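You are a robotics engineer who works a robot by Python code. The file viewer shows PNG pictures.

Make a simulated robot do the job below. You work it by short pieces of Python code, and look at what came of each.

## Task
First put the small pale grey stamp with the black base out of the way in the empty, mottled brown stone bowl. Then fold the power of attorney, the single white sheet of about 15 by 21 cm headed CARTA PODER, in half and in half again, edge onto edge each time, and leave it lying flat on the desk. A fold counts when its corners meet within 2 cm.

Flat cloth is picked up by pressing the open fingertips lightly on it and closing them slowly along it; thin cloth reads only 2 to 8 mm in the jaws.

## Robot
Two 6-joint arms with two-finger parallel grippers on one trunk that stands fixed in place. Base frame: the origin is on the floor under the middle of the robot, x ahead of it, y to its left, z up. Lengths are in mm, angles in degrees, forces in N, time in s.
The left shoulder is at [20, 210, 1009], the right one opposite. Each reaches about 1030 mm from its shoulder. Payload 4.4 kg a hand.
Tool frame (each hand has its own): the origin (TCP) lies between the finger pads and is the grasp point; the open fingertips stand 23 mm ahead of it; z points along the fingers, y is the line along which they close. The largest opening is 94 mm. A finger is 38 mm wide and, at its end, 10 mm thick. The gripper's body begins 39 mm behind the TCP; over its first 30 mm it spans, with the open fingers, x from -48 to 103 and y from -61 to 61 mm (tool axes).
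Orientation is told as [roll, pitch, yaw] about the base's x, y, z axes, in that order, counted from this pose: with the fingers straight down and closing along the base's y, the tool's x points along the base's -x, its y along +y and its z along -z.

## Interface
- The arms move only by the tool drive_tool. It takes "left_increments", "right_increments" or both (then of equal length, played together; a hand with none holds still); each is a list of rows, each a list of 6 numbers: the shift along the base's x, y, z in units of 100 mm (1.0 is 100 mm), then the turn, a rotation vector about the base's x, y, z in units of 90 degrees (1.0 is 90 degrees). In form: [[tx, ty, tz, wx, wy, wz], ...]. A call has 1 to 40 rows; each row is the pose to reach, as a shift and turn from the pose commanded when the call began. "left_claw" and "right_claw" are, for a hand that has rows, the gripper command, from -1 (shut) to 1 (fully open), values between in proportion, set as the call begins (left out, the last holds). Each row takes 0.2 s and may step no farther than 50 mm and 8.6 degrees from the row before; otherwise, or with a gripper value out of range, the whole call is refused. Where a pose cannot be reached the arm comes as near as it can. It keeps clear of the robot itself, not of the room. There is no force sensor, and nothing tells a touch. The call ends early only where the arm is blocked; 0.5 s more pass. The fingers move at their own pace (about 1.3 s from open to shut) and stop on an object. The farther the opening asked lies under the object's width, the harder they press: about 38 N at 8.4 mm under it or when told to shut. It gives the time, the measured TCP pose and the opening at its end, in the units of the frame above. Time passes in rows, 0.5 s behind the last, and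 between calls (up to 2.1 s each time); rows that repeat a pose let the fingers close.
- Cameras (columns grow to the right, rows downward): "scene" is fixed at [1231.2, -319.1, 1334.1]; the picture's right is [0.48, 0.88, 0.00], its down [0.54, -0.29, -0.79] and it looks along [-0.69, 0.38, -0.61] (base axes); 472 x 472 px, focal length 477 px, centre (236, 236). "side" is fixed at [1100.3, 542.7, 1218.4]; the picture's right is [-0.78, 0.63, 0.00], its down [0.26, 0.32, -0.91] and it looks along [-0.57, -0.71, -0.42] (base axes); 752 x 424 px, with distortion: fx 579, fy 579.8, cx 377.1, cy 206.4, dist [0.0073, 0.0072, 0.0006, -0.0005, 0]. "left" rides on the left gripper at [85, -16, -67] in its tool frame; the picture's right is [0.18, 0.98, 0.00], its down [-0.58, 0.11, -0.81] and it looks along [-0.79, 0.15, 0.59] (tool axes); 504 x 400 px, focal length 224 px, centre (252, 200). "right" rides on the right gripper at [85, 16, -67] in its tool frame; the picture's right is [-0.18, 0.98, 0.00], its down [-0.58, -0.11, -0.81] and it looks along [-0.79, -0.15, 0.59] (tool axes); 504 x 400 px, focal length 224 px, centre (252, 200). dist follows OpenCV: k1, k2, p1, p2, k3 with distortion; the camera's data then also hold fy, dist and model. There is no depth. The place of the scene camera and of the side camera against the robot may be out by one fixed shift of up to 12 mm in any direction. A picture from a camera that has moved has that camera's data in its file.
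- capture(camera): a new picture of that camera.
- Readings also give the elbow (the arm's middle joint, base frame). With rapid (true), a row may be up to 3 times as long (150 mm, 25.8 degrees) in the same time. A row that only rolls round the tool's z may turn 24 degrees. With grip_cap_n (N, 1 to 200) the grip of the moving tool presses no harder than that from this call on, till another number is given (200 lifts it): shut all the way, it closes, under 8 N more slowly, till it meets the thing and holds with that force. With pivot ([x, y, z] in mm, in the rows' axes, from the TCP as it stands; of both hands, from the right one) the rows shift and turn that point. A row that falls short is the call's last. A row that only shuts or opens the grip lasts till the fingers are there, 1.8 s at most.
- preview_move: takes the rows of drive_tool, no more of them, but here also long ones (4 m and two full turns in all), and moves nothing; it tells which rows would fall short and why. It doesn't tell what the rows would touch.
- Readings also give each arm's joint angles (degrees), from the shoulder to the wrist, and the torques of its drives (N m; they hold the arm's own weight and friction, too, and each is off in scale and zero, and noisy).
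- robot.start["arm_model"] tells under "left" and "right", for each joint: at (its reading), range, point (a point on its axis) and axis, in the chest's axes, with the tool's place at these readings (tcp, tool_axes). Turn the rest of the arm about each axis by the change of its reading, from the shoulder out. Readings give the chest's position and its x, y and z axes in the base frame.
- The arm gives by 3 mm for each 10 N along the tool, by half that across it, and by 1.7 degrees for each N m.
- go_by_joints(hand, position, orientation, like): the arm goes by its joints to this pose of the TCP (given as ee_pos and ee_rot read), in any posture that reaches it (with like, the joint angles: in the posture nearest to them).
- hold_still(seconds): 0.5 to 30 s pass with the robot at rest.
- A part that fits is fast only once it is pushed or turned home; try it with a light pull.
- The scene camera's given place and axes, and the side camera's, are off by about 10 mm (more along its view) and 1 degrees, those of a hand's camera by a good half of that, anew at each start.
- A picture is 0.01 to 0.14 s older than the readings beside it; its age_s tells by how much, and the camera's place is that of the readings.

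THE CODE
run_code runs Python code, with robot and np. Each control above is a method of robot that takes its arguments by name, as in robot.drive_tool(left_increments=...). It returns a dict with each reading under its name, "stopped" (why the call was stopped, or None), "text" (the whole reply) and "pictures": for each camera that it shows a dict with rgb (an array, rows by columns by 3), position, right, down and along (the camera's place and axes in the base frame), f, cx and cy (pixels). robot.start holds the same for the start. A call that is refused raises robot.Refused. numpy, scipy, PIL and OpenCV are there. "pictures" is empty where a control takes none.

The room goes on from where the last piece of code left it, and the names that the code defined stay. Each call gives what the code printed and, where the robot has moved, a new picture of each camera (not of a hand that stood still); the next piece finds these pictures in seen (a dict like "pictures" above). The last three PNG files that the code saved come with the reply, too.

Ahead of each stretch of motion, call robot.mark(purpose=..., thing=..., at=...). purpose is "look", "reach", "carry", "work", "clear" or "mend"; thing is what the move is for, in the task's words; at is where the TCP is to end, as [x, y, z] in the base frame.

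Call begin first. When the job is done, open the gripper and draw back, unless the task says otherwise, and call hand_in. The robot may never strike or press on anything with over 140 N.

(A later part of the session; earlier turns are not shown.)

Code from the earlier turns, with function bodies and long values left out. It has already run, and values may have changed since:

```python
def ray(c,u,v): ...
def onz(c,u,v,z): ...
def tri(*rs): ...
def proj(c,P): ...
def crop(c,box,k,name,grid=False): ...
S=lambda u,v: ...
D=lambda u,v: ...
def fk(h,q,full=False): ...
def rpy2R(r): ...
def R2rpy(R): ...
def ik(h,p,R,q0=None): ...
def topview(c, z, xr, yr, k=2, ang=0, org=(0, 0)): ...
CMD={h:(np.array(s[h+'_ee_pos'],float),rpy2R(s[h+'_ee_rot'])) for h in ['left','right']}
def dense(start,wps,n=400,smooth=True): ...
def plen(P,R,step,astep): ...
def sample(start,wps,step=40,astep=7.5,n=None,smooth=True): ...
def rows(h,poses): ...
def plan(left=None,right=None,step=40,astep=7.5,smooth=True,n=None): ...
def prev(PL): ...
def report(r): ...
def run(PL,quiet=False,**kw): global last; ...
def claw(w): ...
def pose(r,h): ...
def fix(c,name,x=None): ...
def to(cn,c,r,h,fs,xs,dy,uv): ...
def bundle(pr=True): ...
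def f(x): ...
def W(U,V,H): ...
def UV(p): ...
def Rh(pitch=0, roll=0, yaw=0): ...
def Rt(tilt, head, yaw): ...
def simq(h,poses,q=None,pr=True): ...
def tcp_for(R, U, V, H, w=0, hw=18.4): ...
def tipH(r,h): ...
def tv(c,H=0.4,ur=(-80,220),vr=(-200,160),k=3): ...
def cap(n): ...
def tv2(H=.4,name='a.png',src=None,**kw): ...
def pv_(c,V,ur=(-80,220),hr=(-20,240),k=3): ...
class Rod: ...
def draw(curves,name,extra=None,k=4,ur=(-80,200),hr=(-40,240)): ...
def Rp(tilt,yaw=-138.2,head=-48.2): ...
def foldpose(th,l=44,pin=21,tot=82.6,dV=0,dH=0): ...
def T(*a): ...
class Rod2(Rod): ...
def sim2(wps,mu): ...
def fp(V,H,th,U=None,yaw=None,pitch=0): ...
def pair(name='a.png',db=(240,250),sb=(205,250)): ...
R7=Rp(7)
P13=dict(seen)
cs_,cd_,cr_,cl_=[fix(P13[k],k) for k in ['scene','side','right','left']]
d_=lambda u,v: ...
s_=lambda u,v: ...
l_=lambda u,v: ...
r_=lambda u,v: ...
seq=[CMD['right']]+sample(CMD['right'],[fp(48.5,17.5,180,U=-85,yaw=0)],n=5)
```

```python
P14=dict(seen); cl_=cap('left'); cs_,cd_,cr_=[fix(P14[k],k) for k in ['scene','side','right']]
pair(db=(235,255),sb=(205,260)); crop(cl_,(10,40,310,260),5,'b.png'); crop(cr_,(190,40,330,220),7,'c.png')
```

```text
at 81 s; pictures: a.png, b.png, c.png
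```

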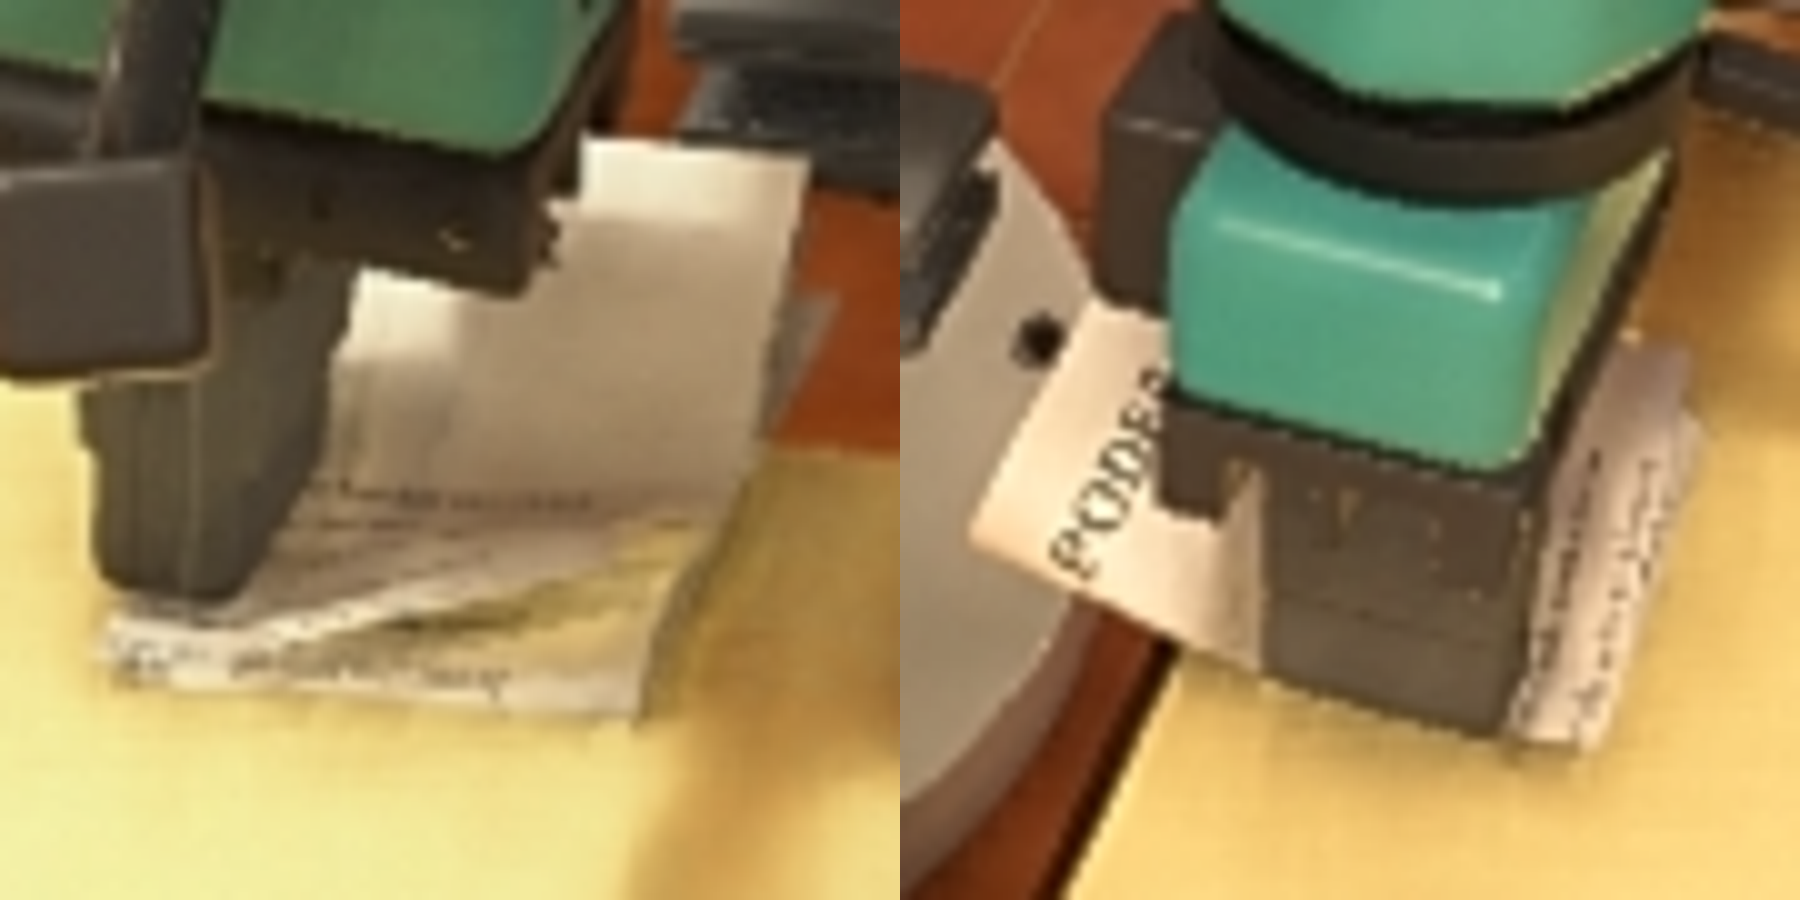

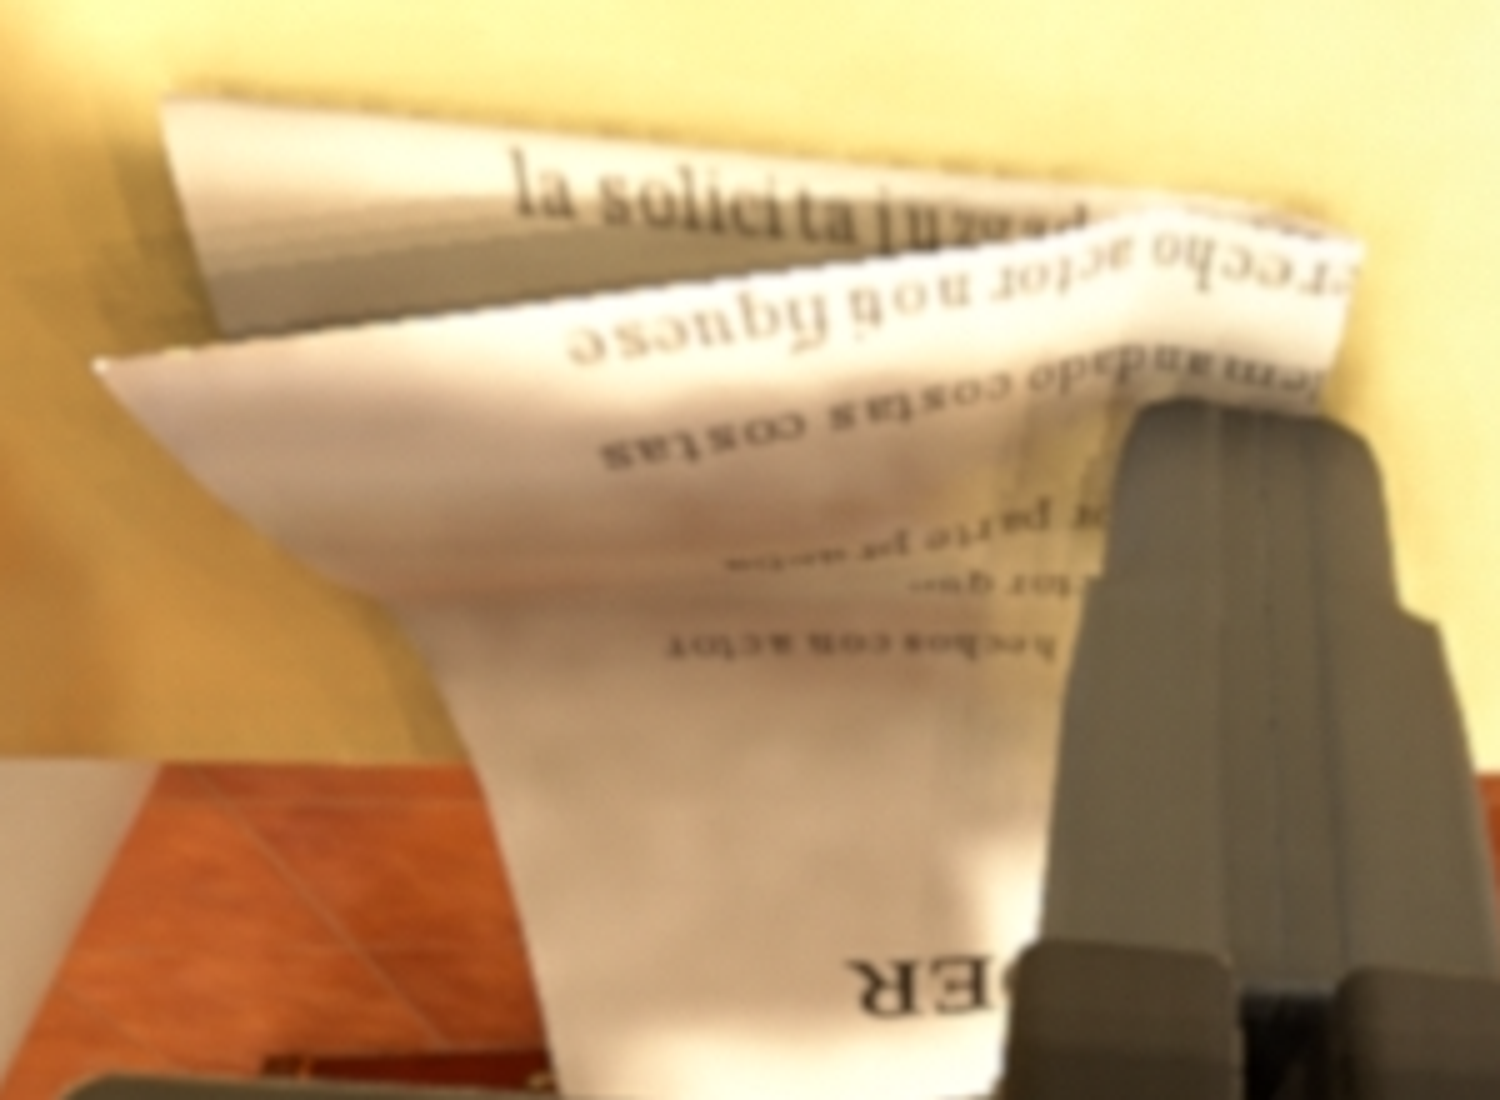

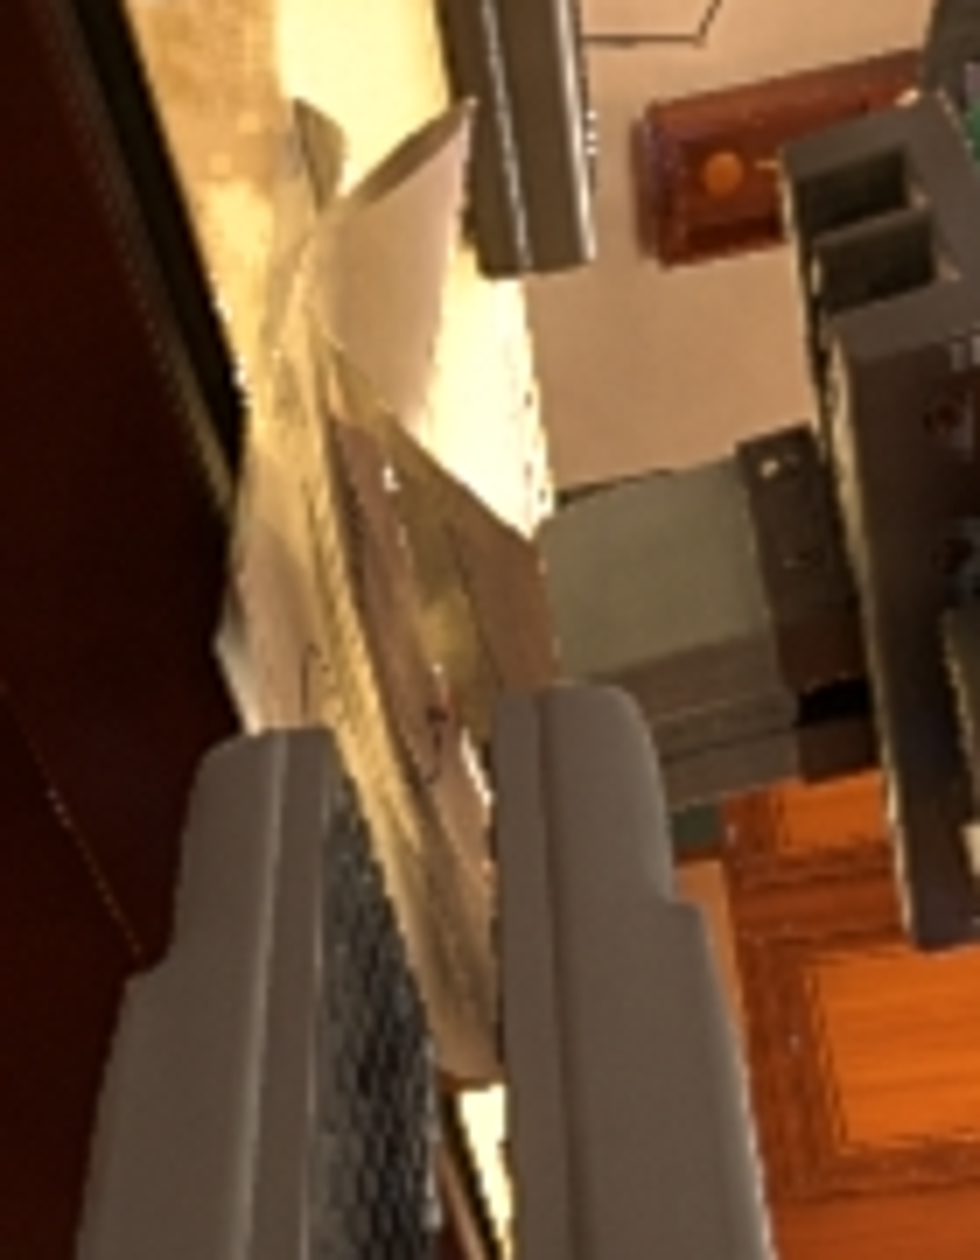

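```python
robot.mark(purpose='work',thing='pinch the near end of the second crease',at=[float(x) for x in W(-36,-2,2)])
PL=plan(right=[(W(-80,10,7),Rh()),(W(-68,-2,4),Rh()),(W(-36,-2,2),Rh())],step=16)
pv=prev(PL)
if 'every row is in reach' in pv['text']: r32=run(PL,right_claw=claw(50))
c=cap('right'); crop(c,(170,40,350,260),6,'c.png')
```

```text
every row is in reach
left [815.4 -66.2 786. ] rot [   7.2   -0.2 -138. ] err [ 0.6 -1.8  3.8] [-0.3  0.   0.2] w 0.0 
   q [-20.9, 82.0, 0.0, 42.6, -18.2, 57.6, -107.8] tau [-13.19, -35.44, 0.36, -7.7, -0.91, -0.41, 0.1]
right [ 760.4 -109.5  763.2] rot [ 89.9   0.1 -47.8] err [ 0.6 -0.1  1. ] [0.  0.1 0.4] w 49.6 
   q [12.5, 71.4, 0.0, 79.6, 117.4, 60.7, -78.7] tau [-11.36, -29.37, -0.03, -3.33, 0.94, 0.82, -0.09]
stopped None t 83.2
at 83 s; pictures: scene, right, side, c.png
```

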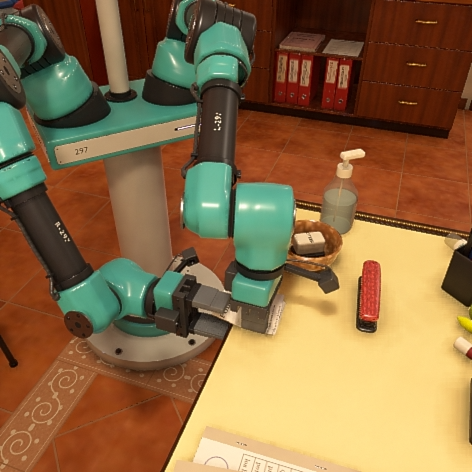

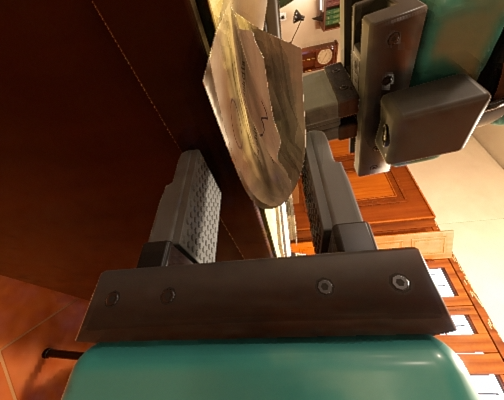

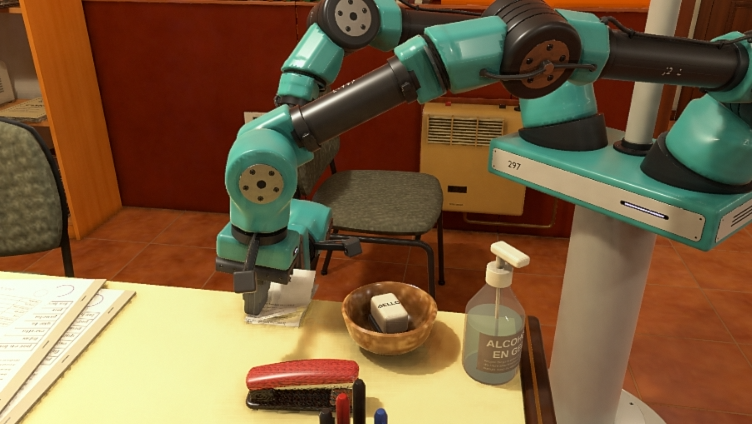

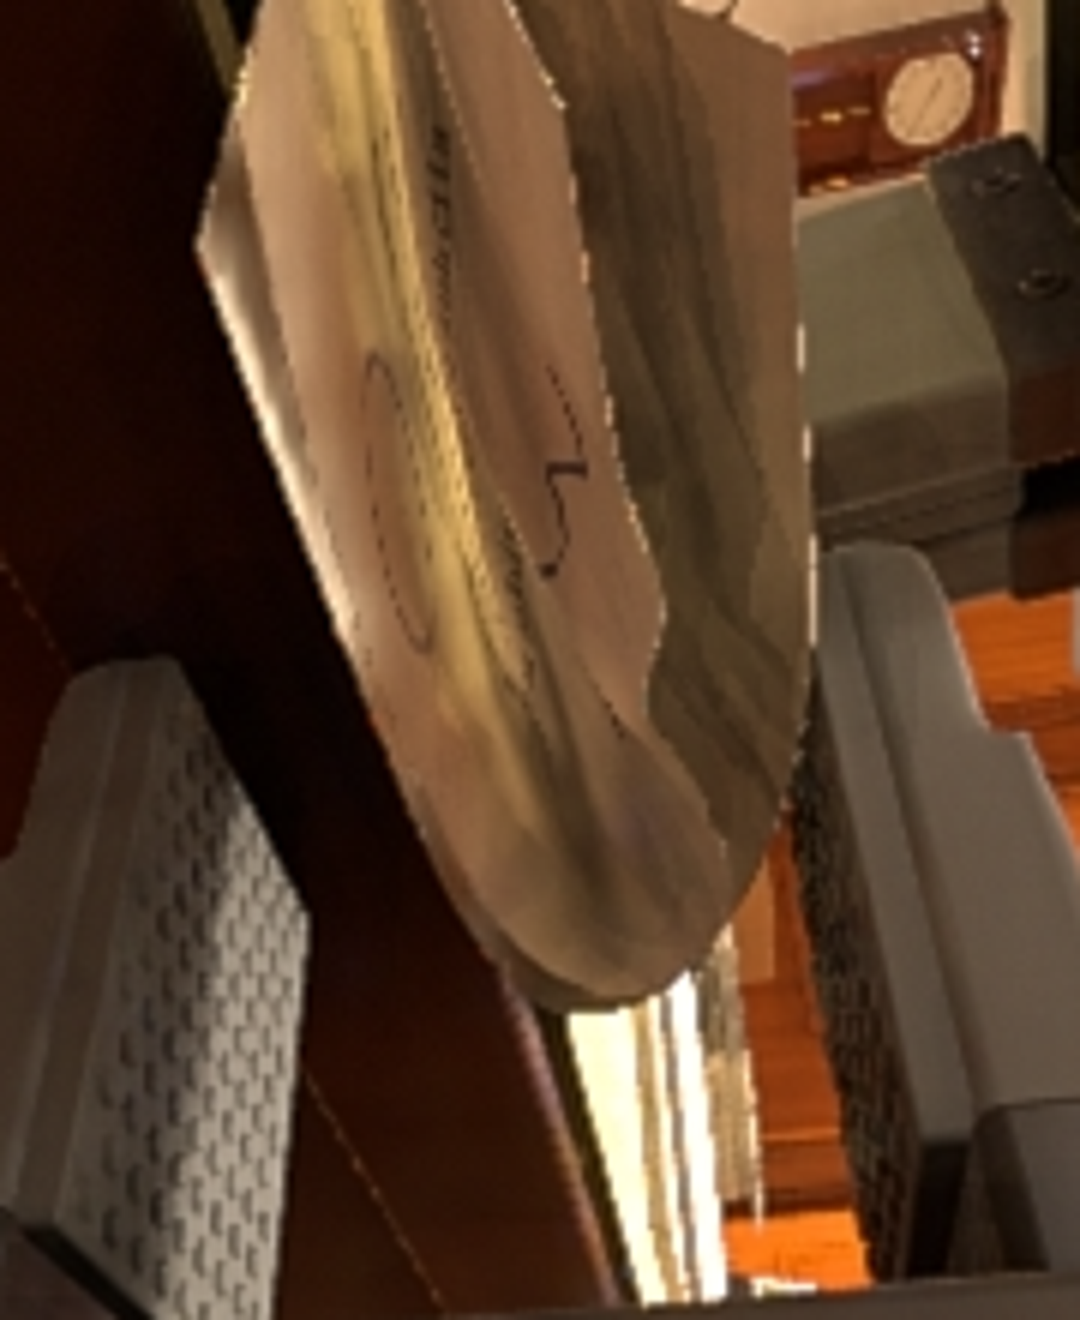

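```python
r33=run({'right':[CMD['right']]},right_claw=-1)
c=cap('right'); crop(c,(170,0,350,260),5,'c.png'); cl_=cap('left'); crop(cl_,(10,40,310,260),5,'b.png')
```

```text
left [815.5 -66.2 786. ] rot [   7.2   -0.1 -138. ] err [ 0.7 -1.8  3.8] [-0.2 -0.1  0.2] w 0.0 
   q [-20.9, 82.0, 0.0, 42.6, -18.2, 57.6, -107.8] tau [-12.96, -35.34, -0.68, -7.63, -0.94, -0.55, 0.02]
right [ 760.1 -109.4  762.7] rot [ 89.9   0.1 -47.8] err [0.3 0.  0.5] [0.  0.1 0.4] w 1.8 
   q [12.5, 71.4, 0.0, 79.6, 117.4, 60.8, -78.8] tau [-11.49, -29.84, -0.5, -3.4, 0.84, 0.88, -0.05]
stopped None t 84.1
at 84 s; pictures: scene, right, side, c.png, b.png
```

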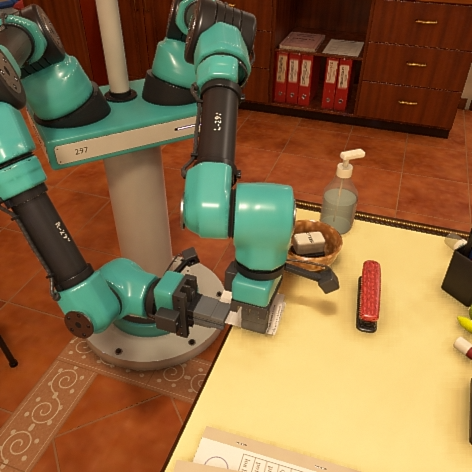

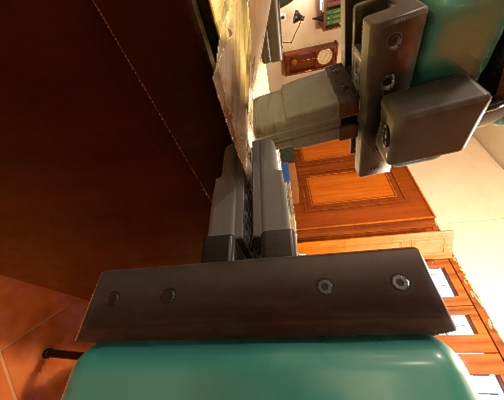

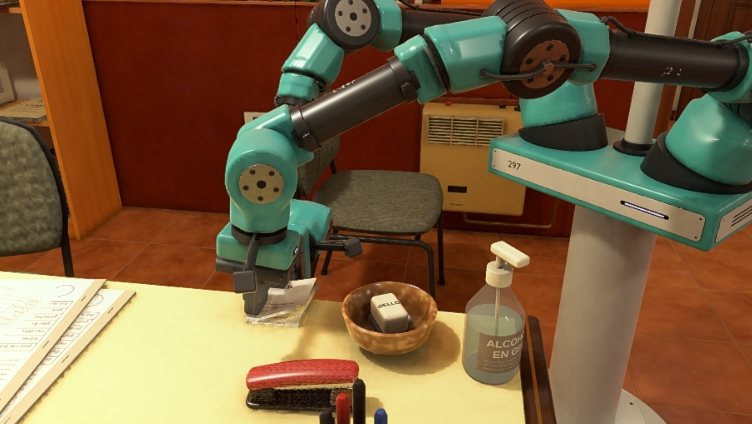

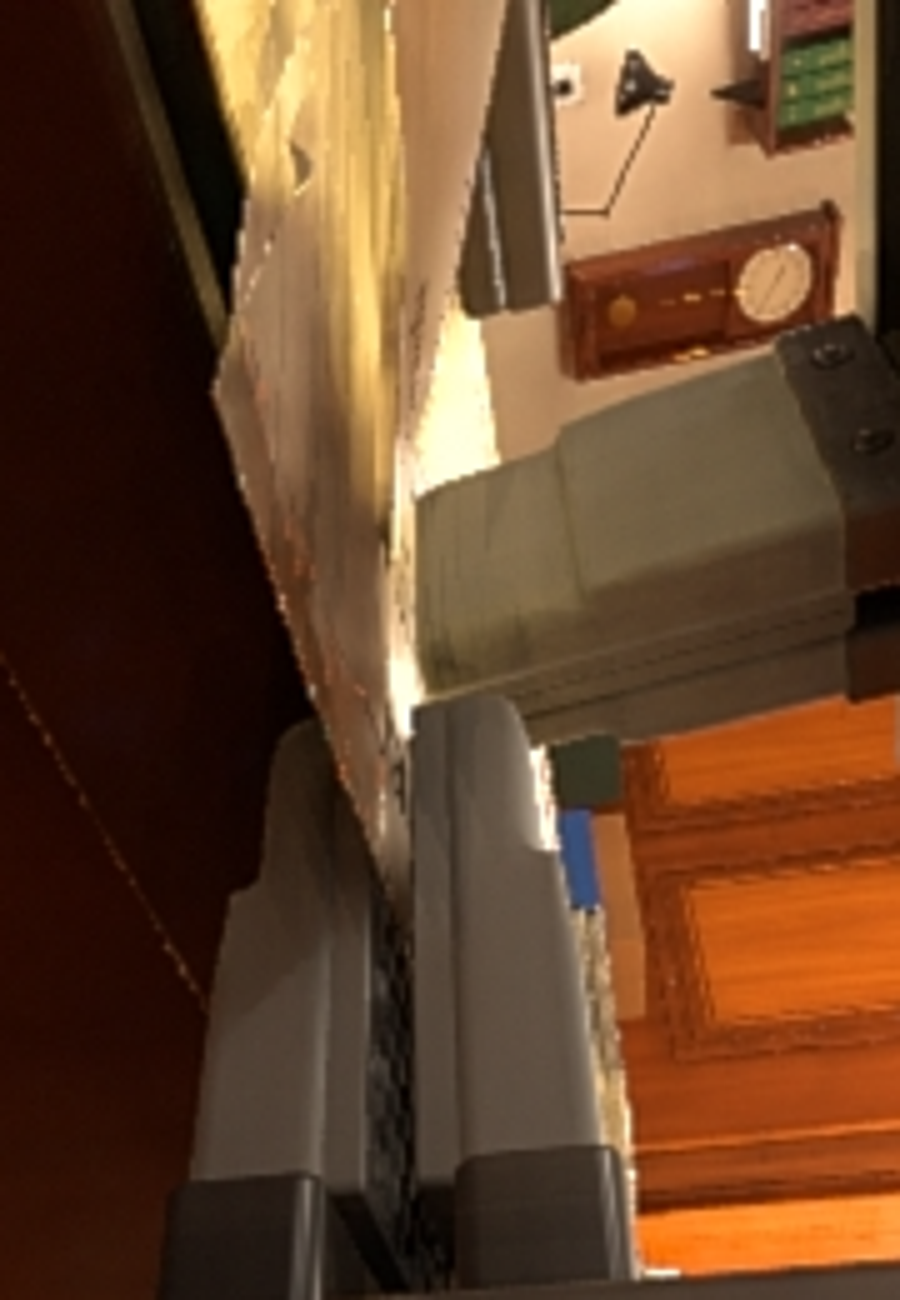

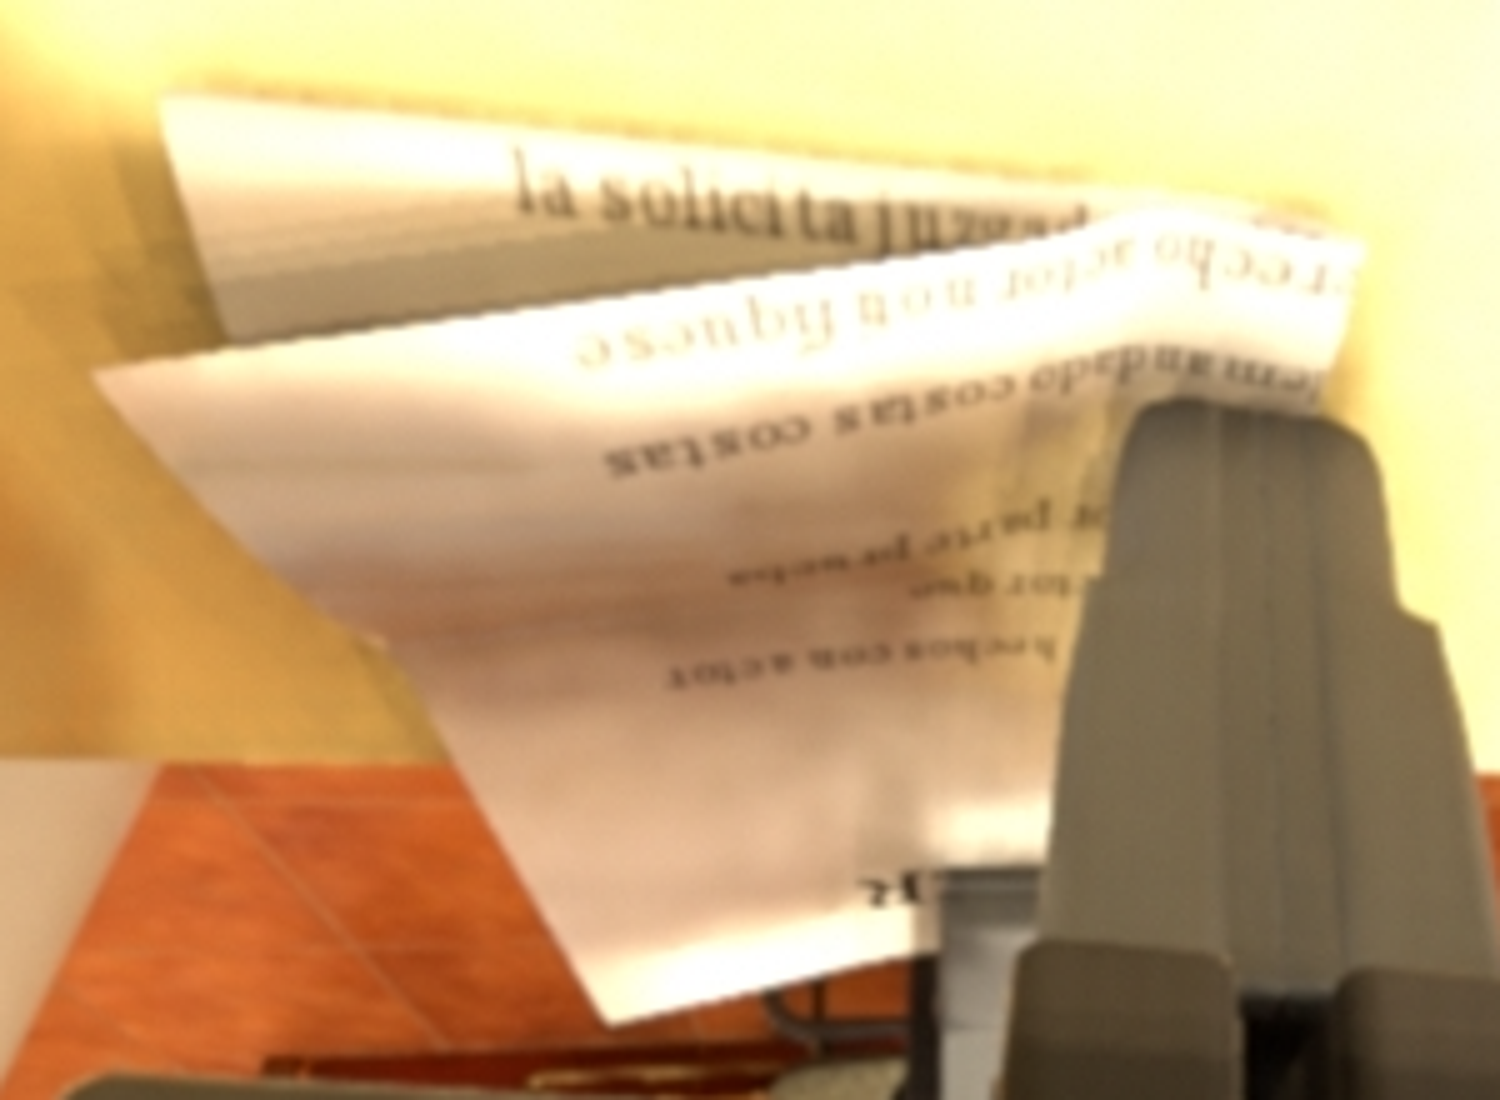

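```python
R8=Rp(9)
robot.mark(purpose='work',thing='press the far end of the second crease',at=[float(x) for x in tcp_for(R8,54,0,0)])
r34=run(plan(left=[(tcp_for(R7,36,1,18),R7),(tcp_for(R8,54,0,32),R8)],step=14))
c=cap('right'); crop(c,(170,0,350,260),5,'c.png'); cl_=cap('left'); crop(cl_,(10,20,310,240),5,'b.png')
cs_=cap('scene'); cd_=cap('side'); pair(db=(235,255),sb=(205,260))
```

```text
left [829.6 -53.4 816.1] rot [   9.    -0.1 -138.1] err [-0.2 -0.8 -0.4] [-0.1  0.1  0.1] w 0.0 
   q [-20.3, 80.8, 0.0, 39.5, -16.8, 59.7, -110.3] tau [-15.45, -39.18, 0.24, -9.38, -1.25, -0.5, 0.18]
right [ 760.2 -109.3  762.8] rot [ 89.9   0.1 -48. ] err [0.4 0.1 0.6] [0.  0.1 0.2] w 1.8 
   q [12.5, 71.4, 0.0, 79.6, 117.4, 60.8, -78.8] tau [-11.45, -29.3, -0.2, -3.14, 0.74, 0.87, -0.02]
stopped None t 85.8
at 86 s; pictures: scene, left, side, c.png, b.png, a.png
```

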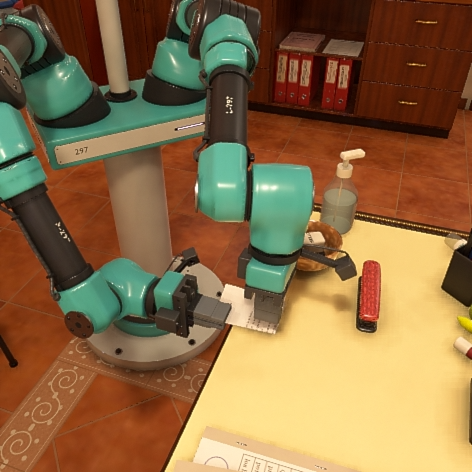

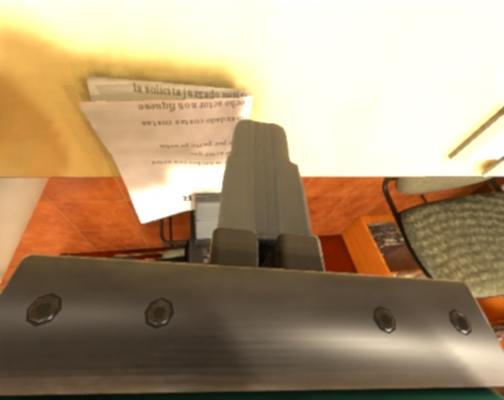

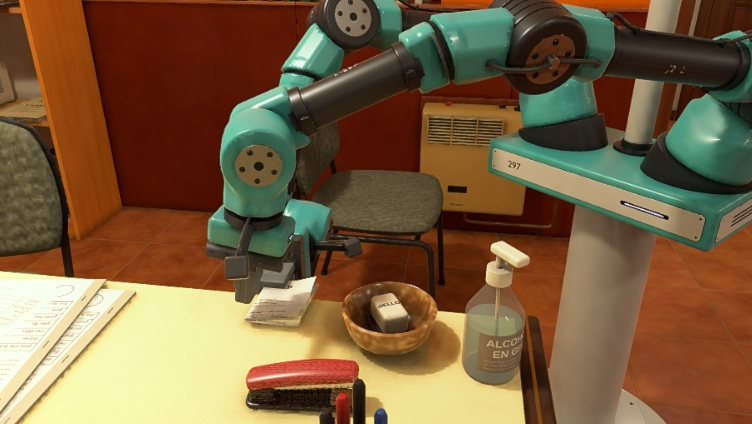

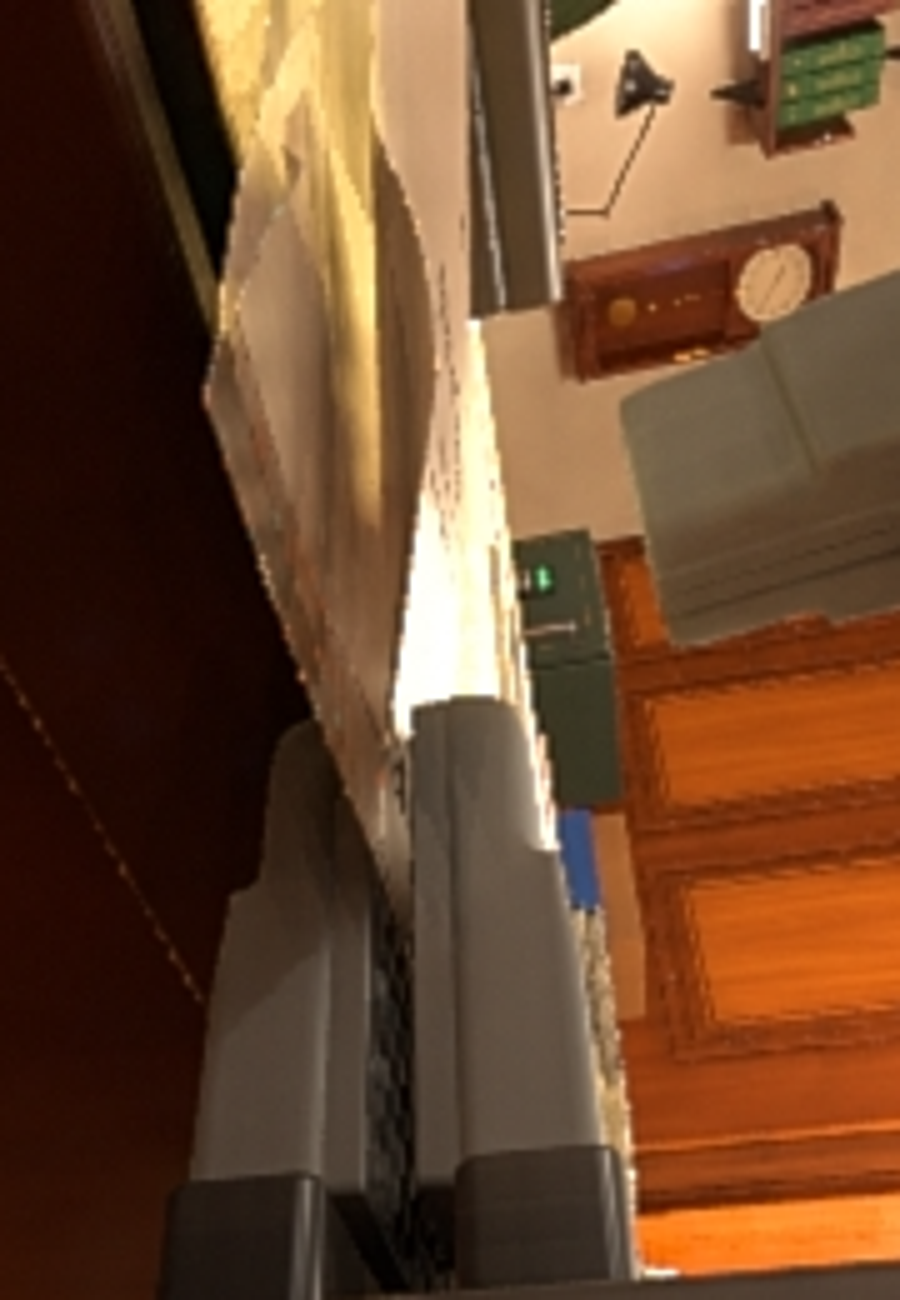

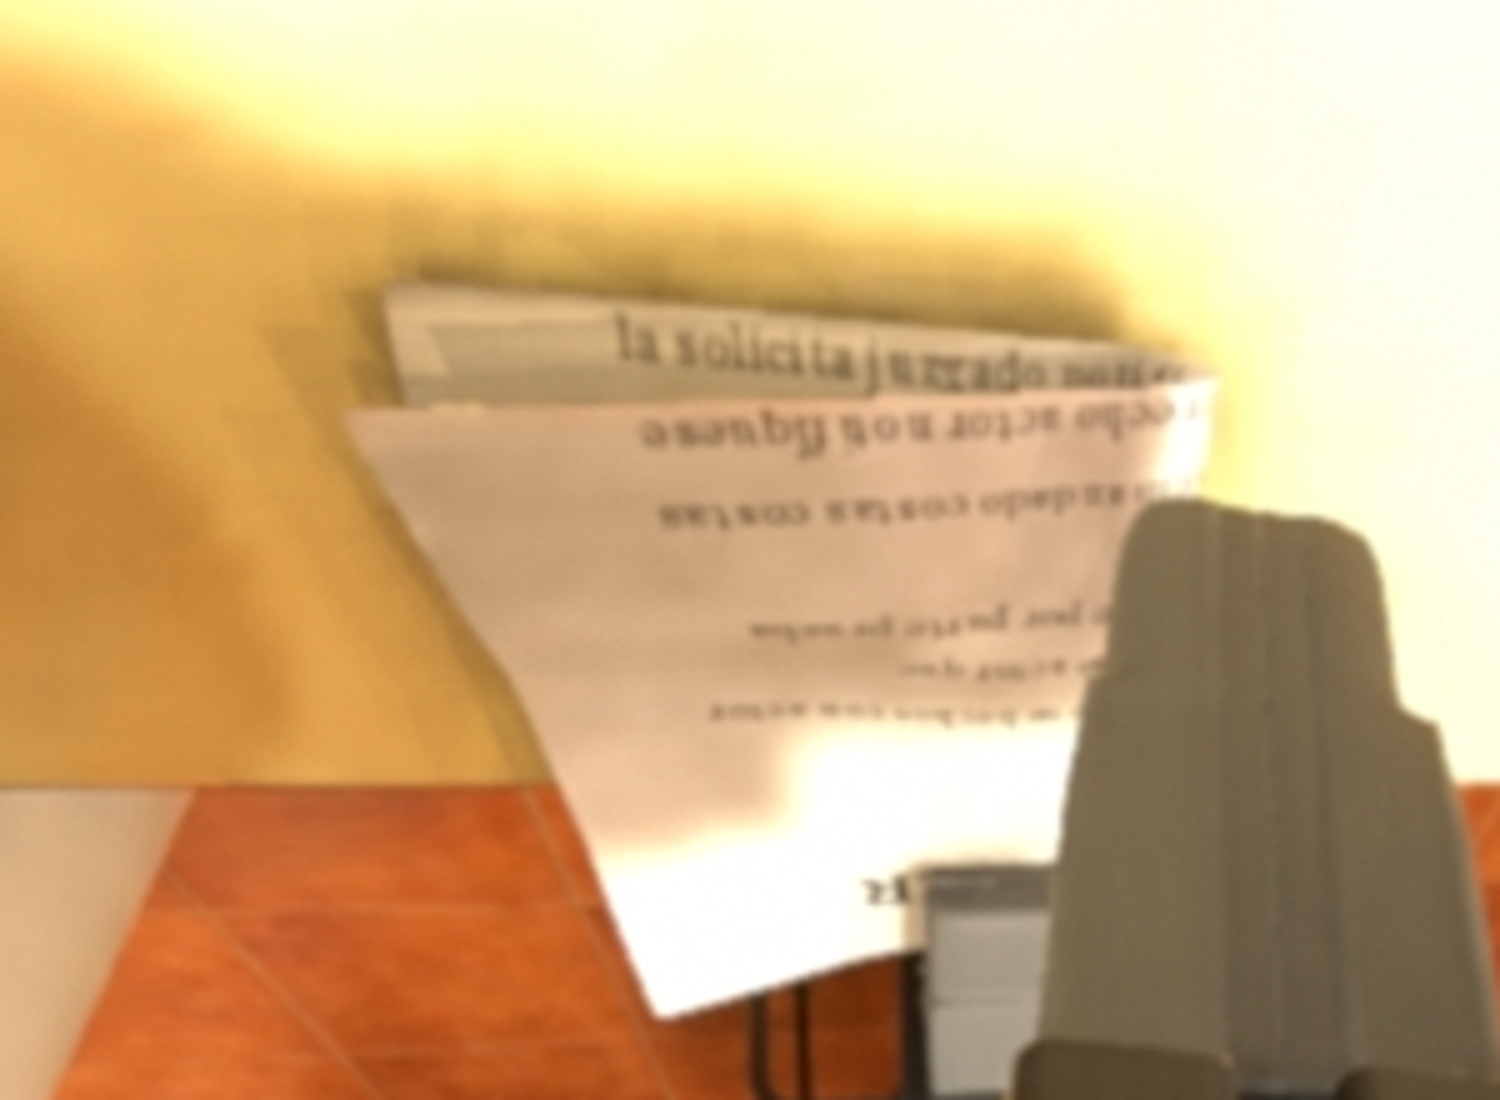

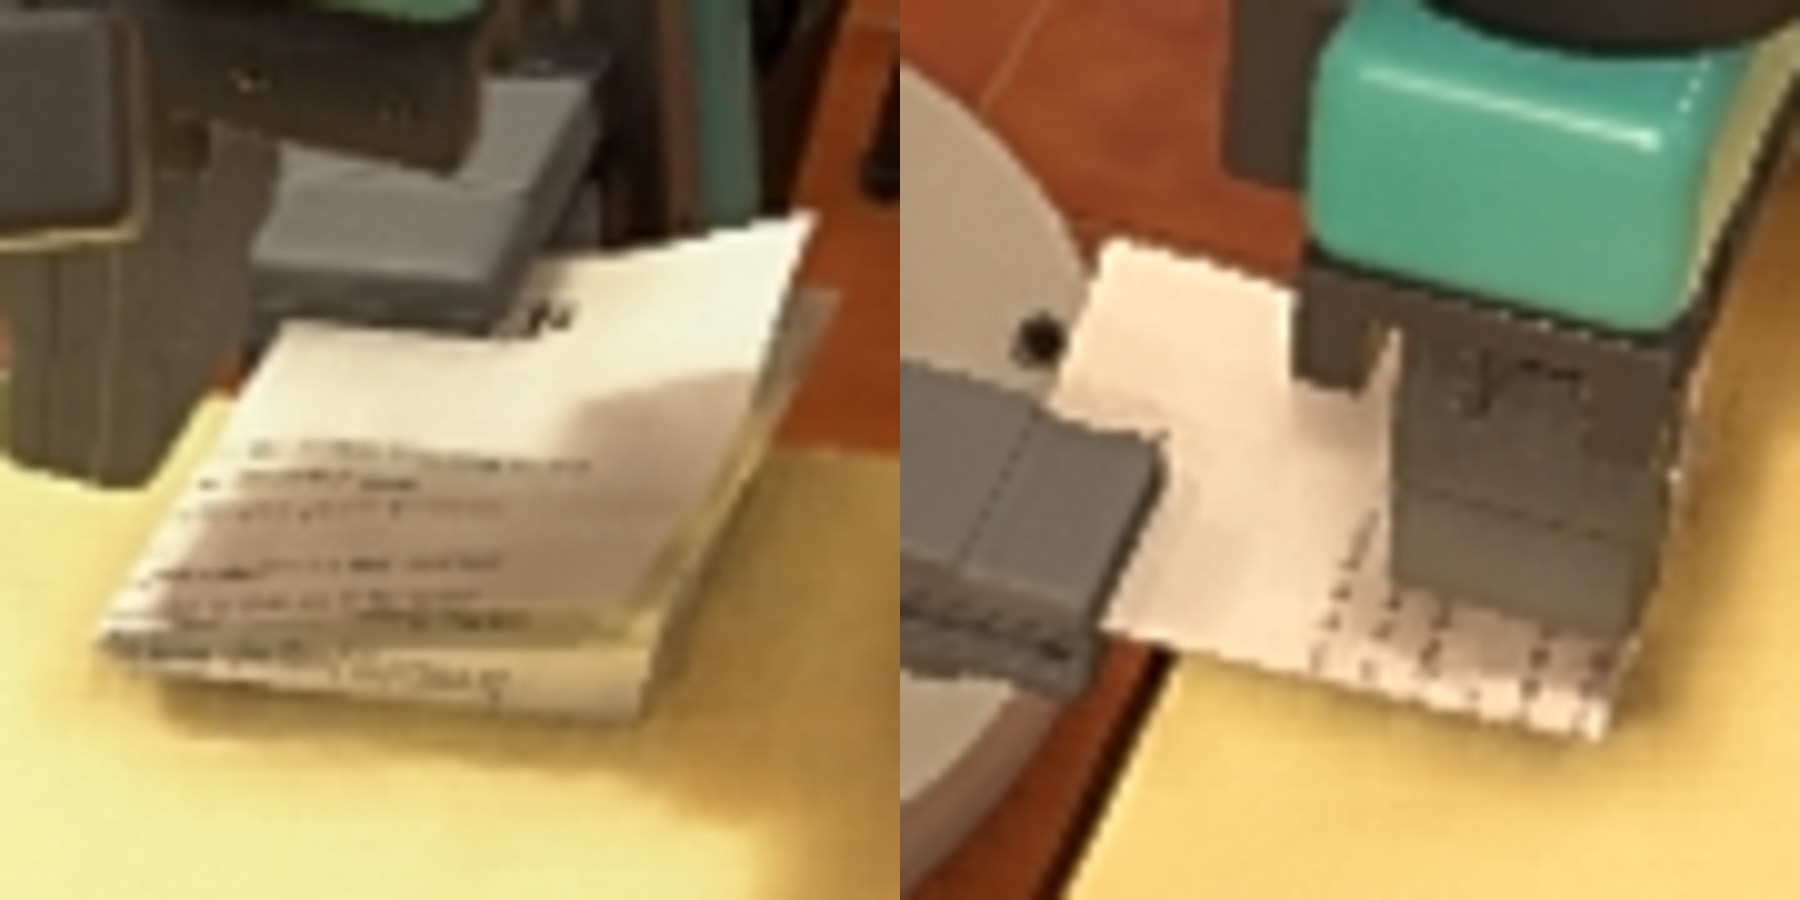

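```python
r35=run(plan(left=[(tcp_for(R8,54,-3,15),R8),(tcp_for(R8,54,-4,-5.0),R8)],step=9)); print(tipH(r35,'left'))
c=cap('right'); crop(c,(170,0,350,260),5,'c.png'); cl_=cap('left'); crop(cl_,(10,40,310,260),5,'b.png')
cs_=cap('scene'); cd_=cap('side'); pair(db=(235,255),sb=(205,260))
```

```text
left [832.4 -56.4 785.4] rot [   9.     0.2 -138. ] err [-0.  -0.8  5.9] [ 0.1 -0.1  0.2] w 0.0 
   q [-19.8, 84.1, 0.0, 36.8, -17.0, 58.9, -110.6] tau [-12.79, -30.53, -0.22, -6.31, -0.42, -0.59, 0.02]
right [ 760.3 -109.3  762.9] rot [ 89.9   0.1 -48. ] err [0.5 0.1 0.7] [0.  0.1 0.2] w 1.8 
   q [12.5, 71.4, 0.0, 79.6, 117.5, 60.8, -78.8] tau [-11.87, -29.7, -0.41, -3.34, 0.6, 0.92, -0.04]
stopped None t 87.3
[[ 35.1  -4.7   0.9]
 [ 35.2 -24.4   4. ]
 [ 71.9  -4.5   1. ]
 [ 72.  -24.3   4.1]]
at 87 s; pictures: scene, left, side, c.png, b.png, a.png
```

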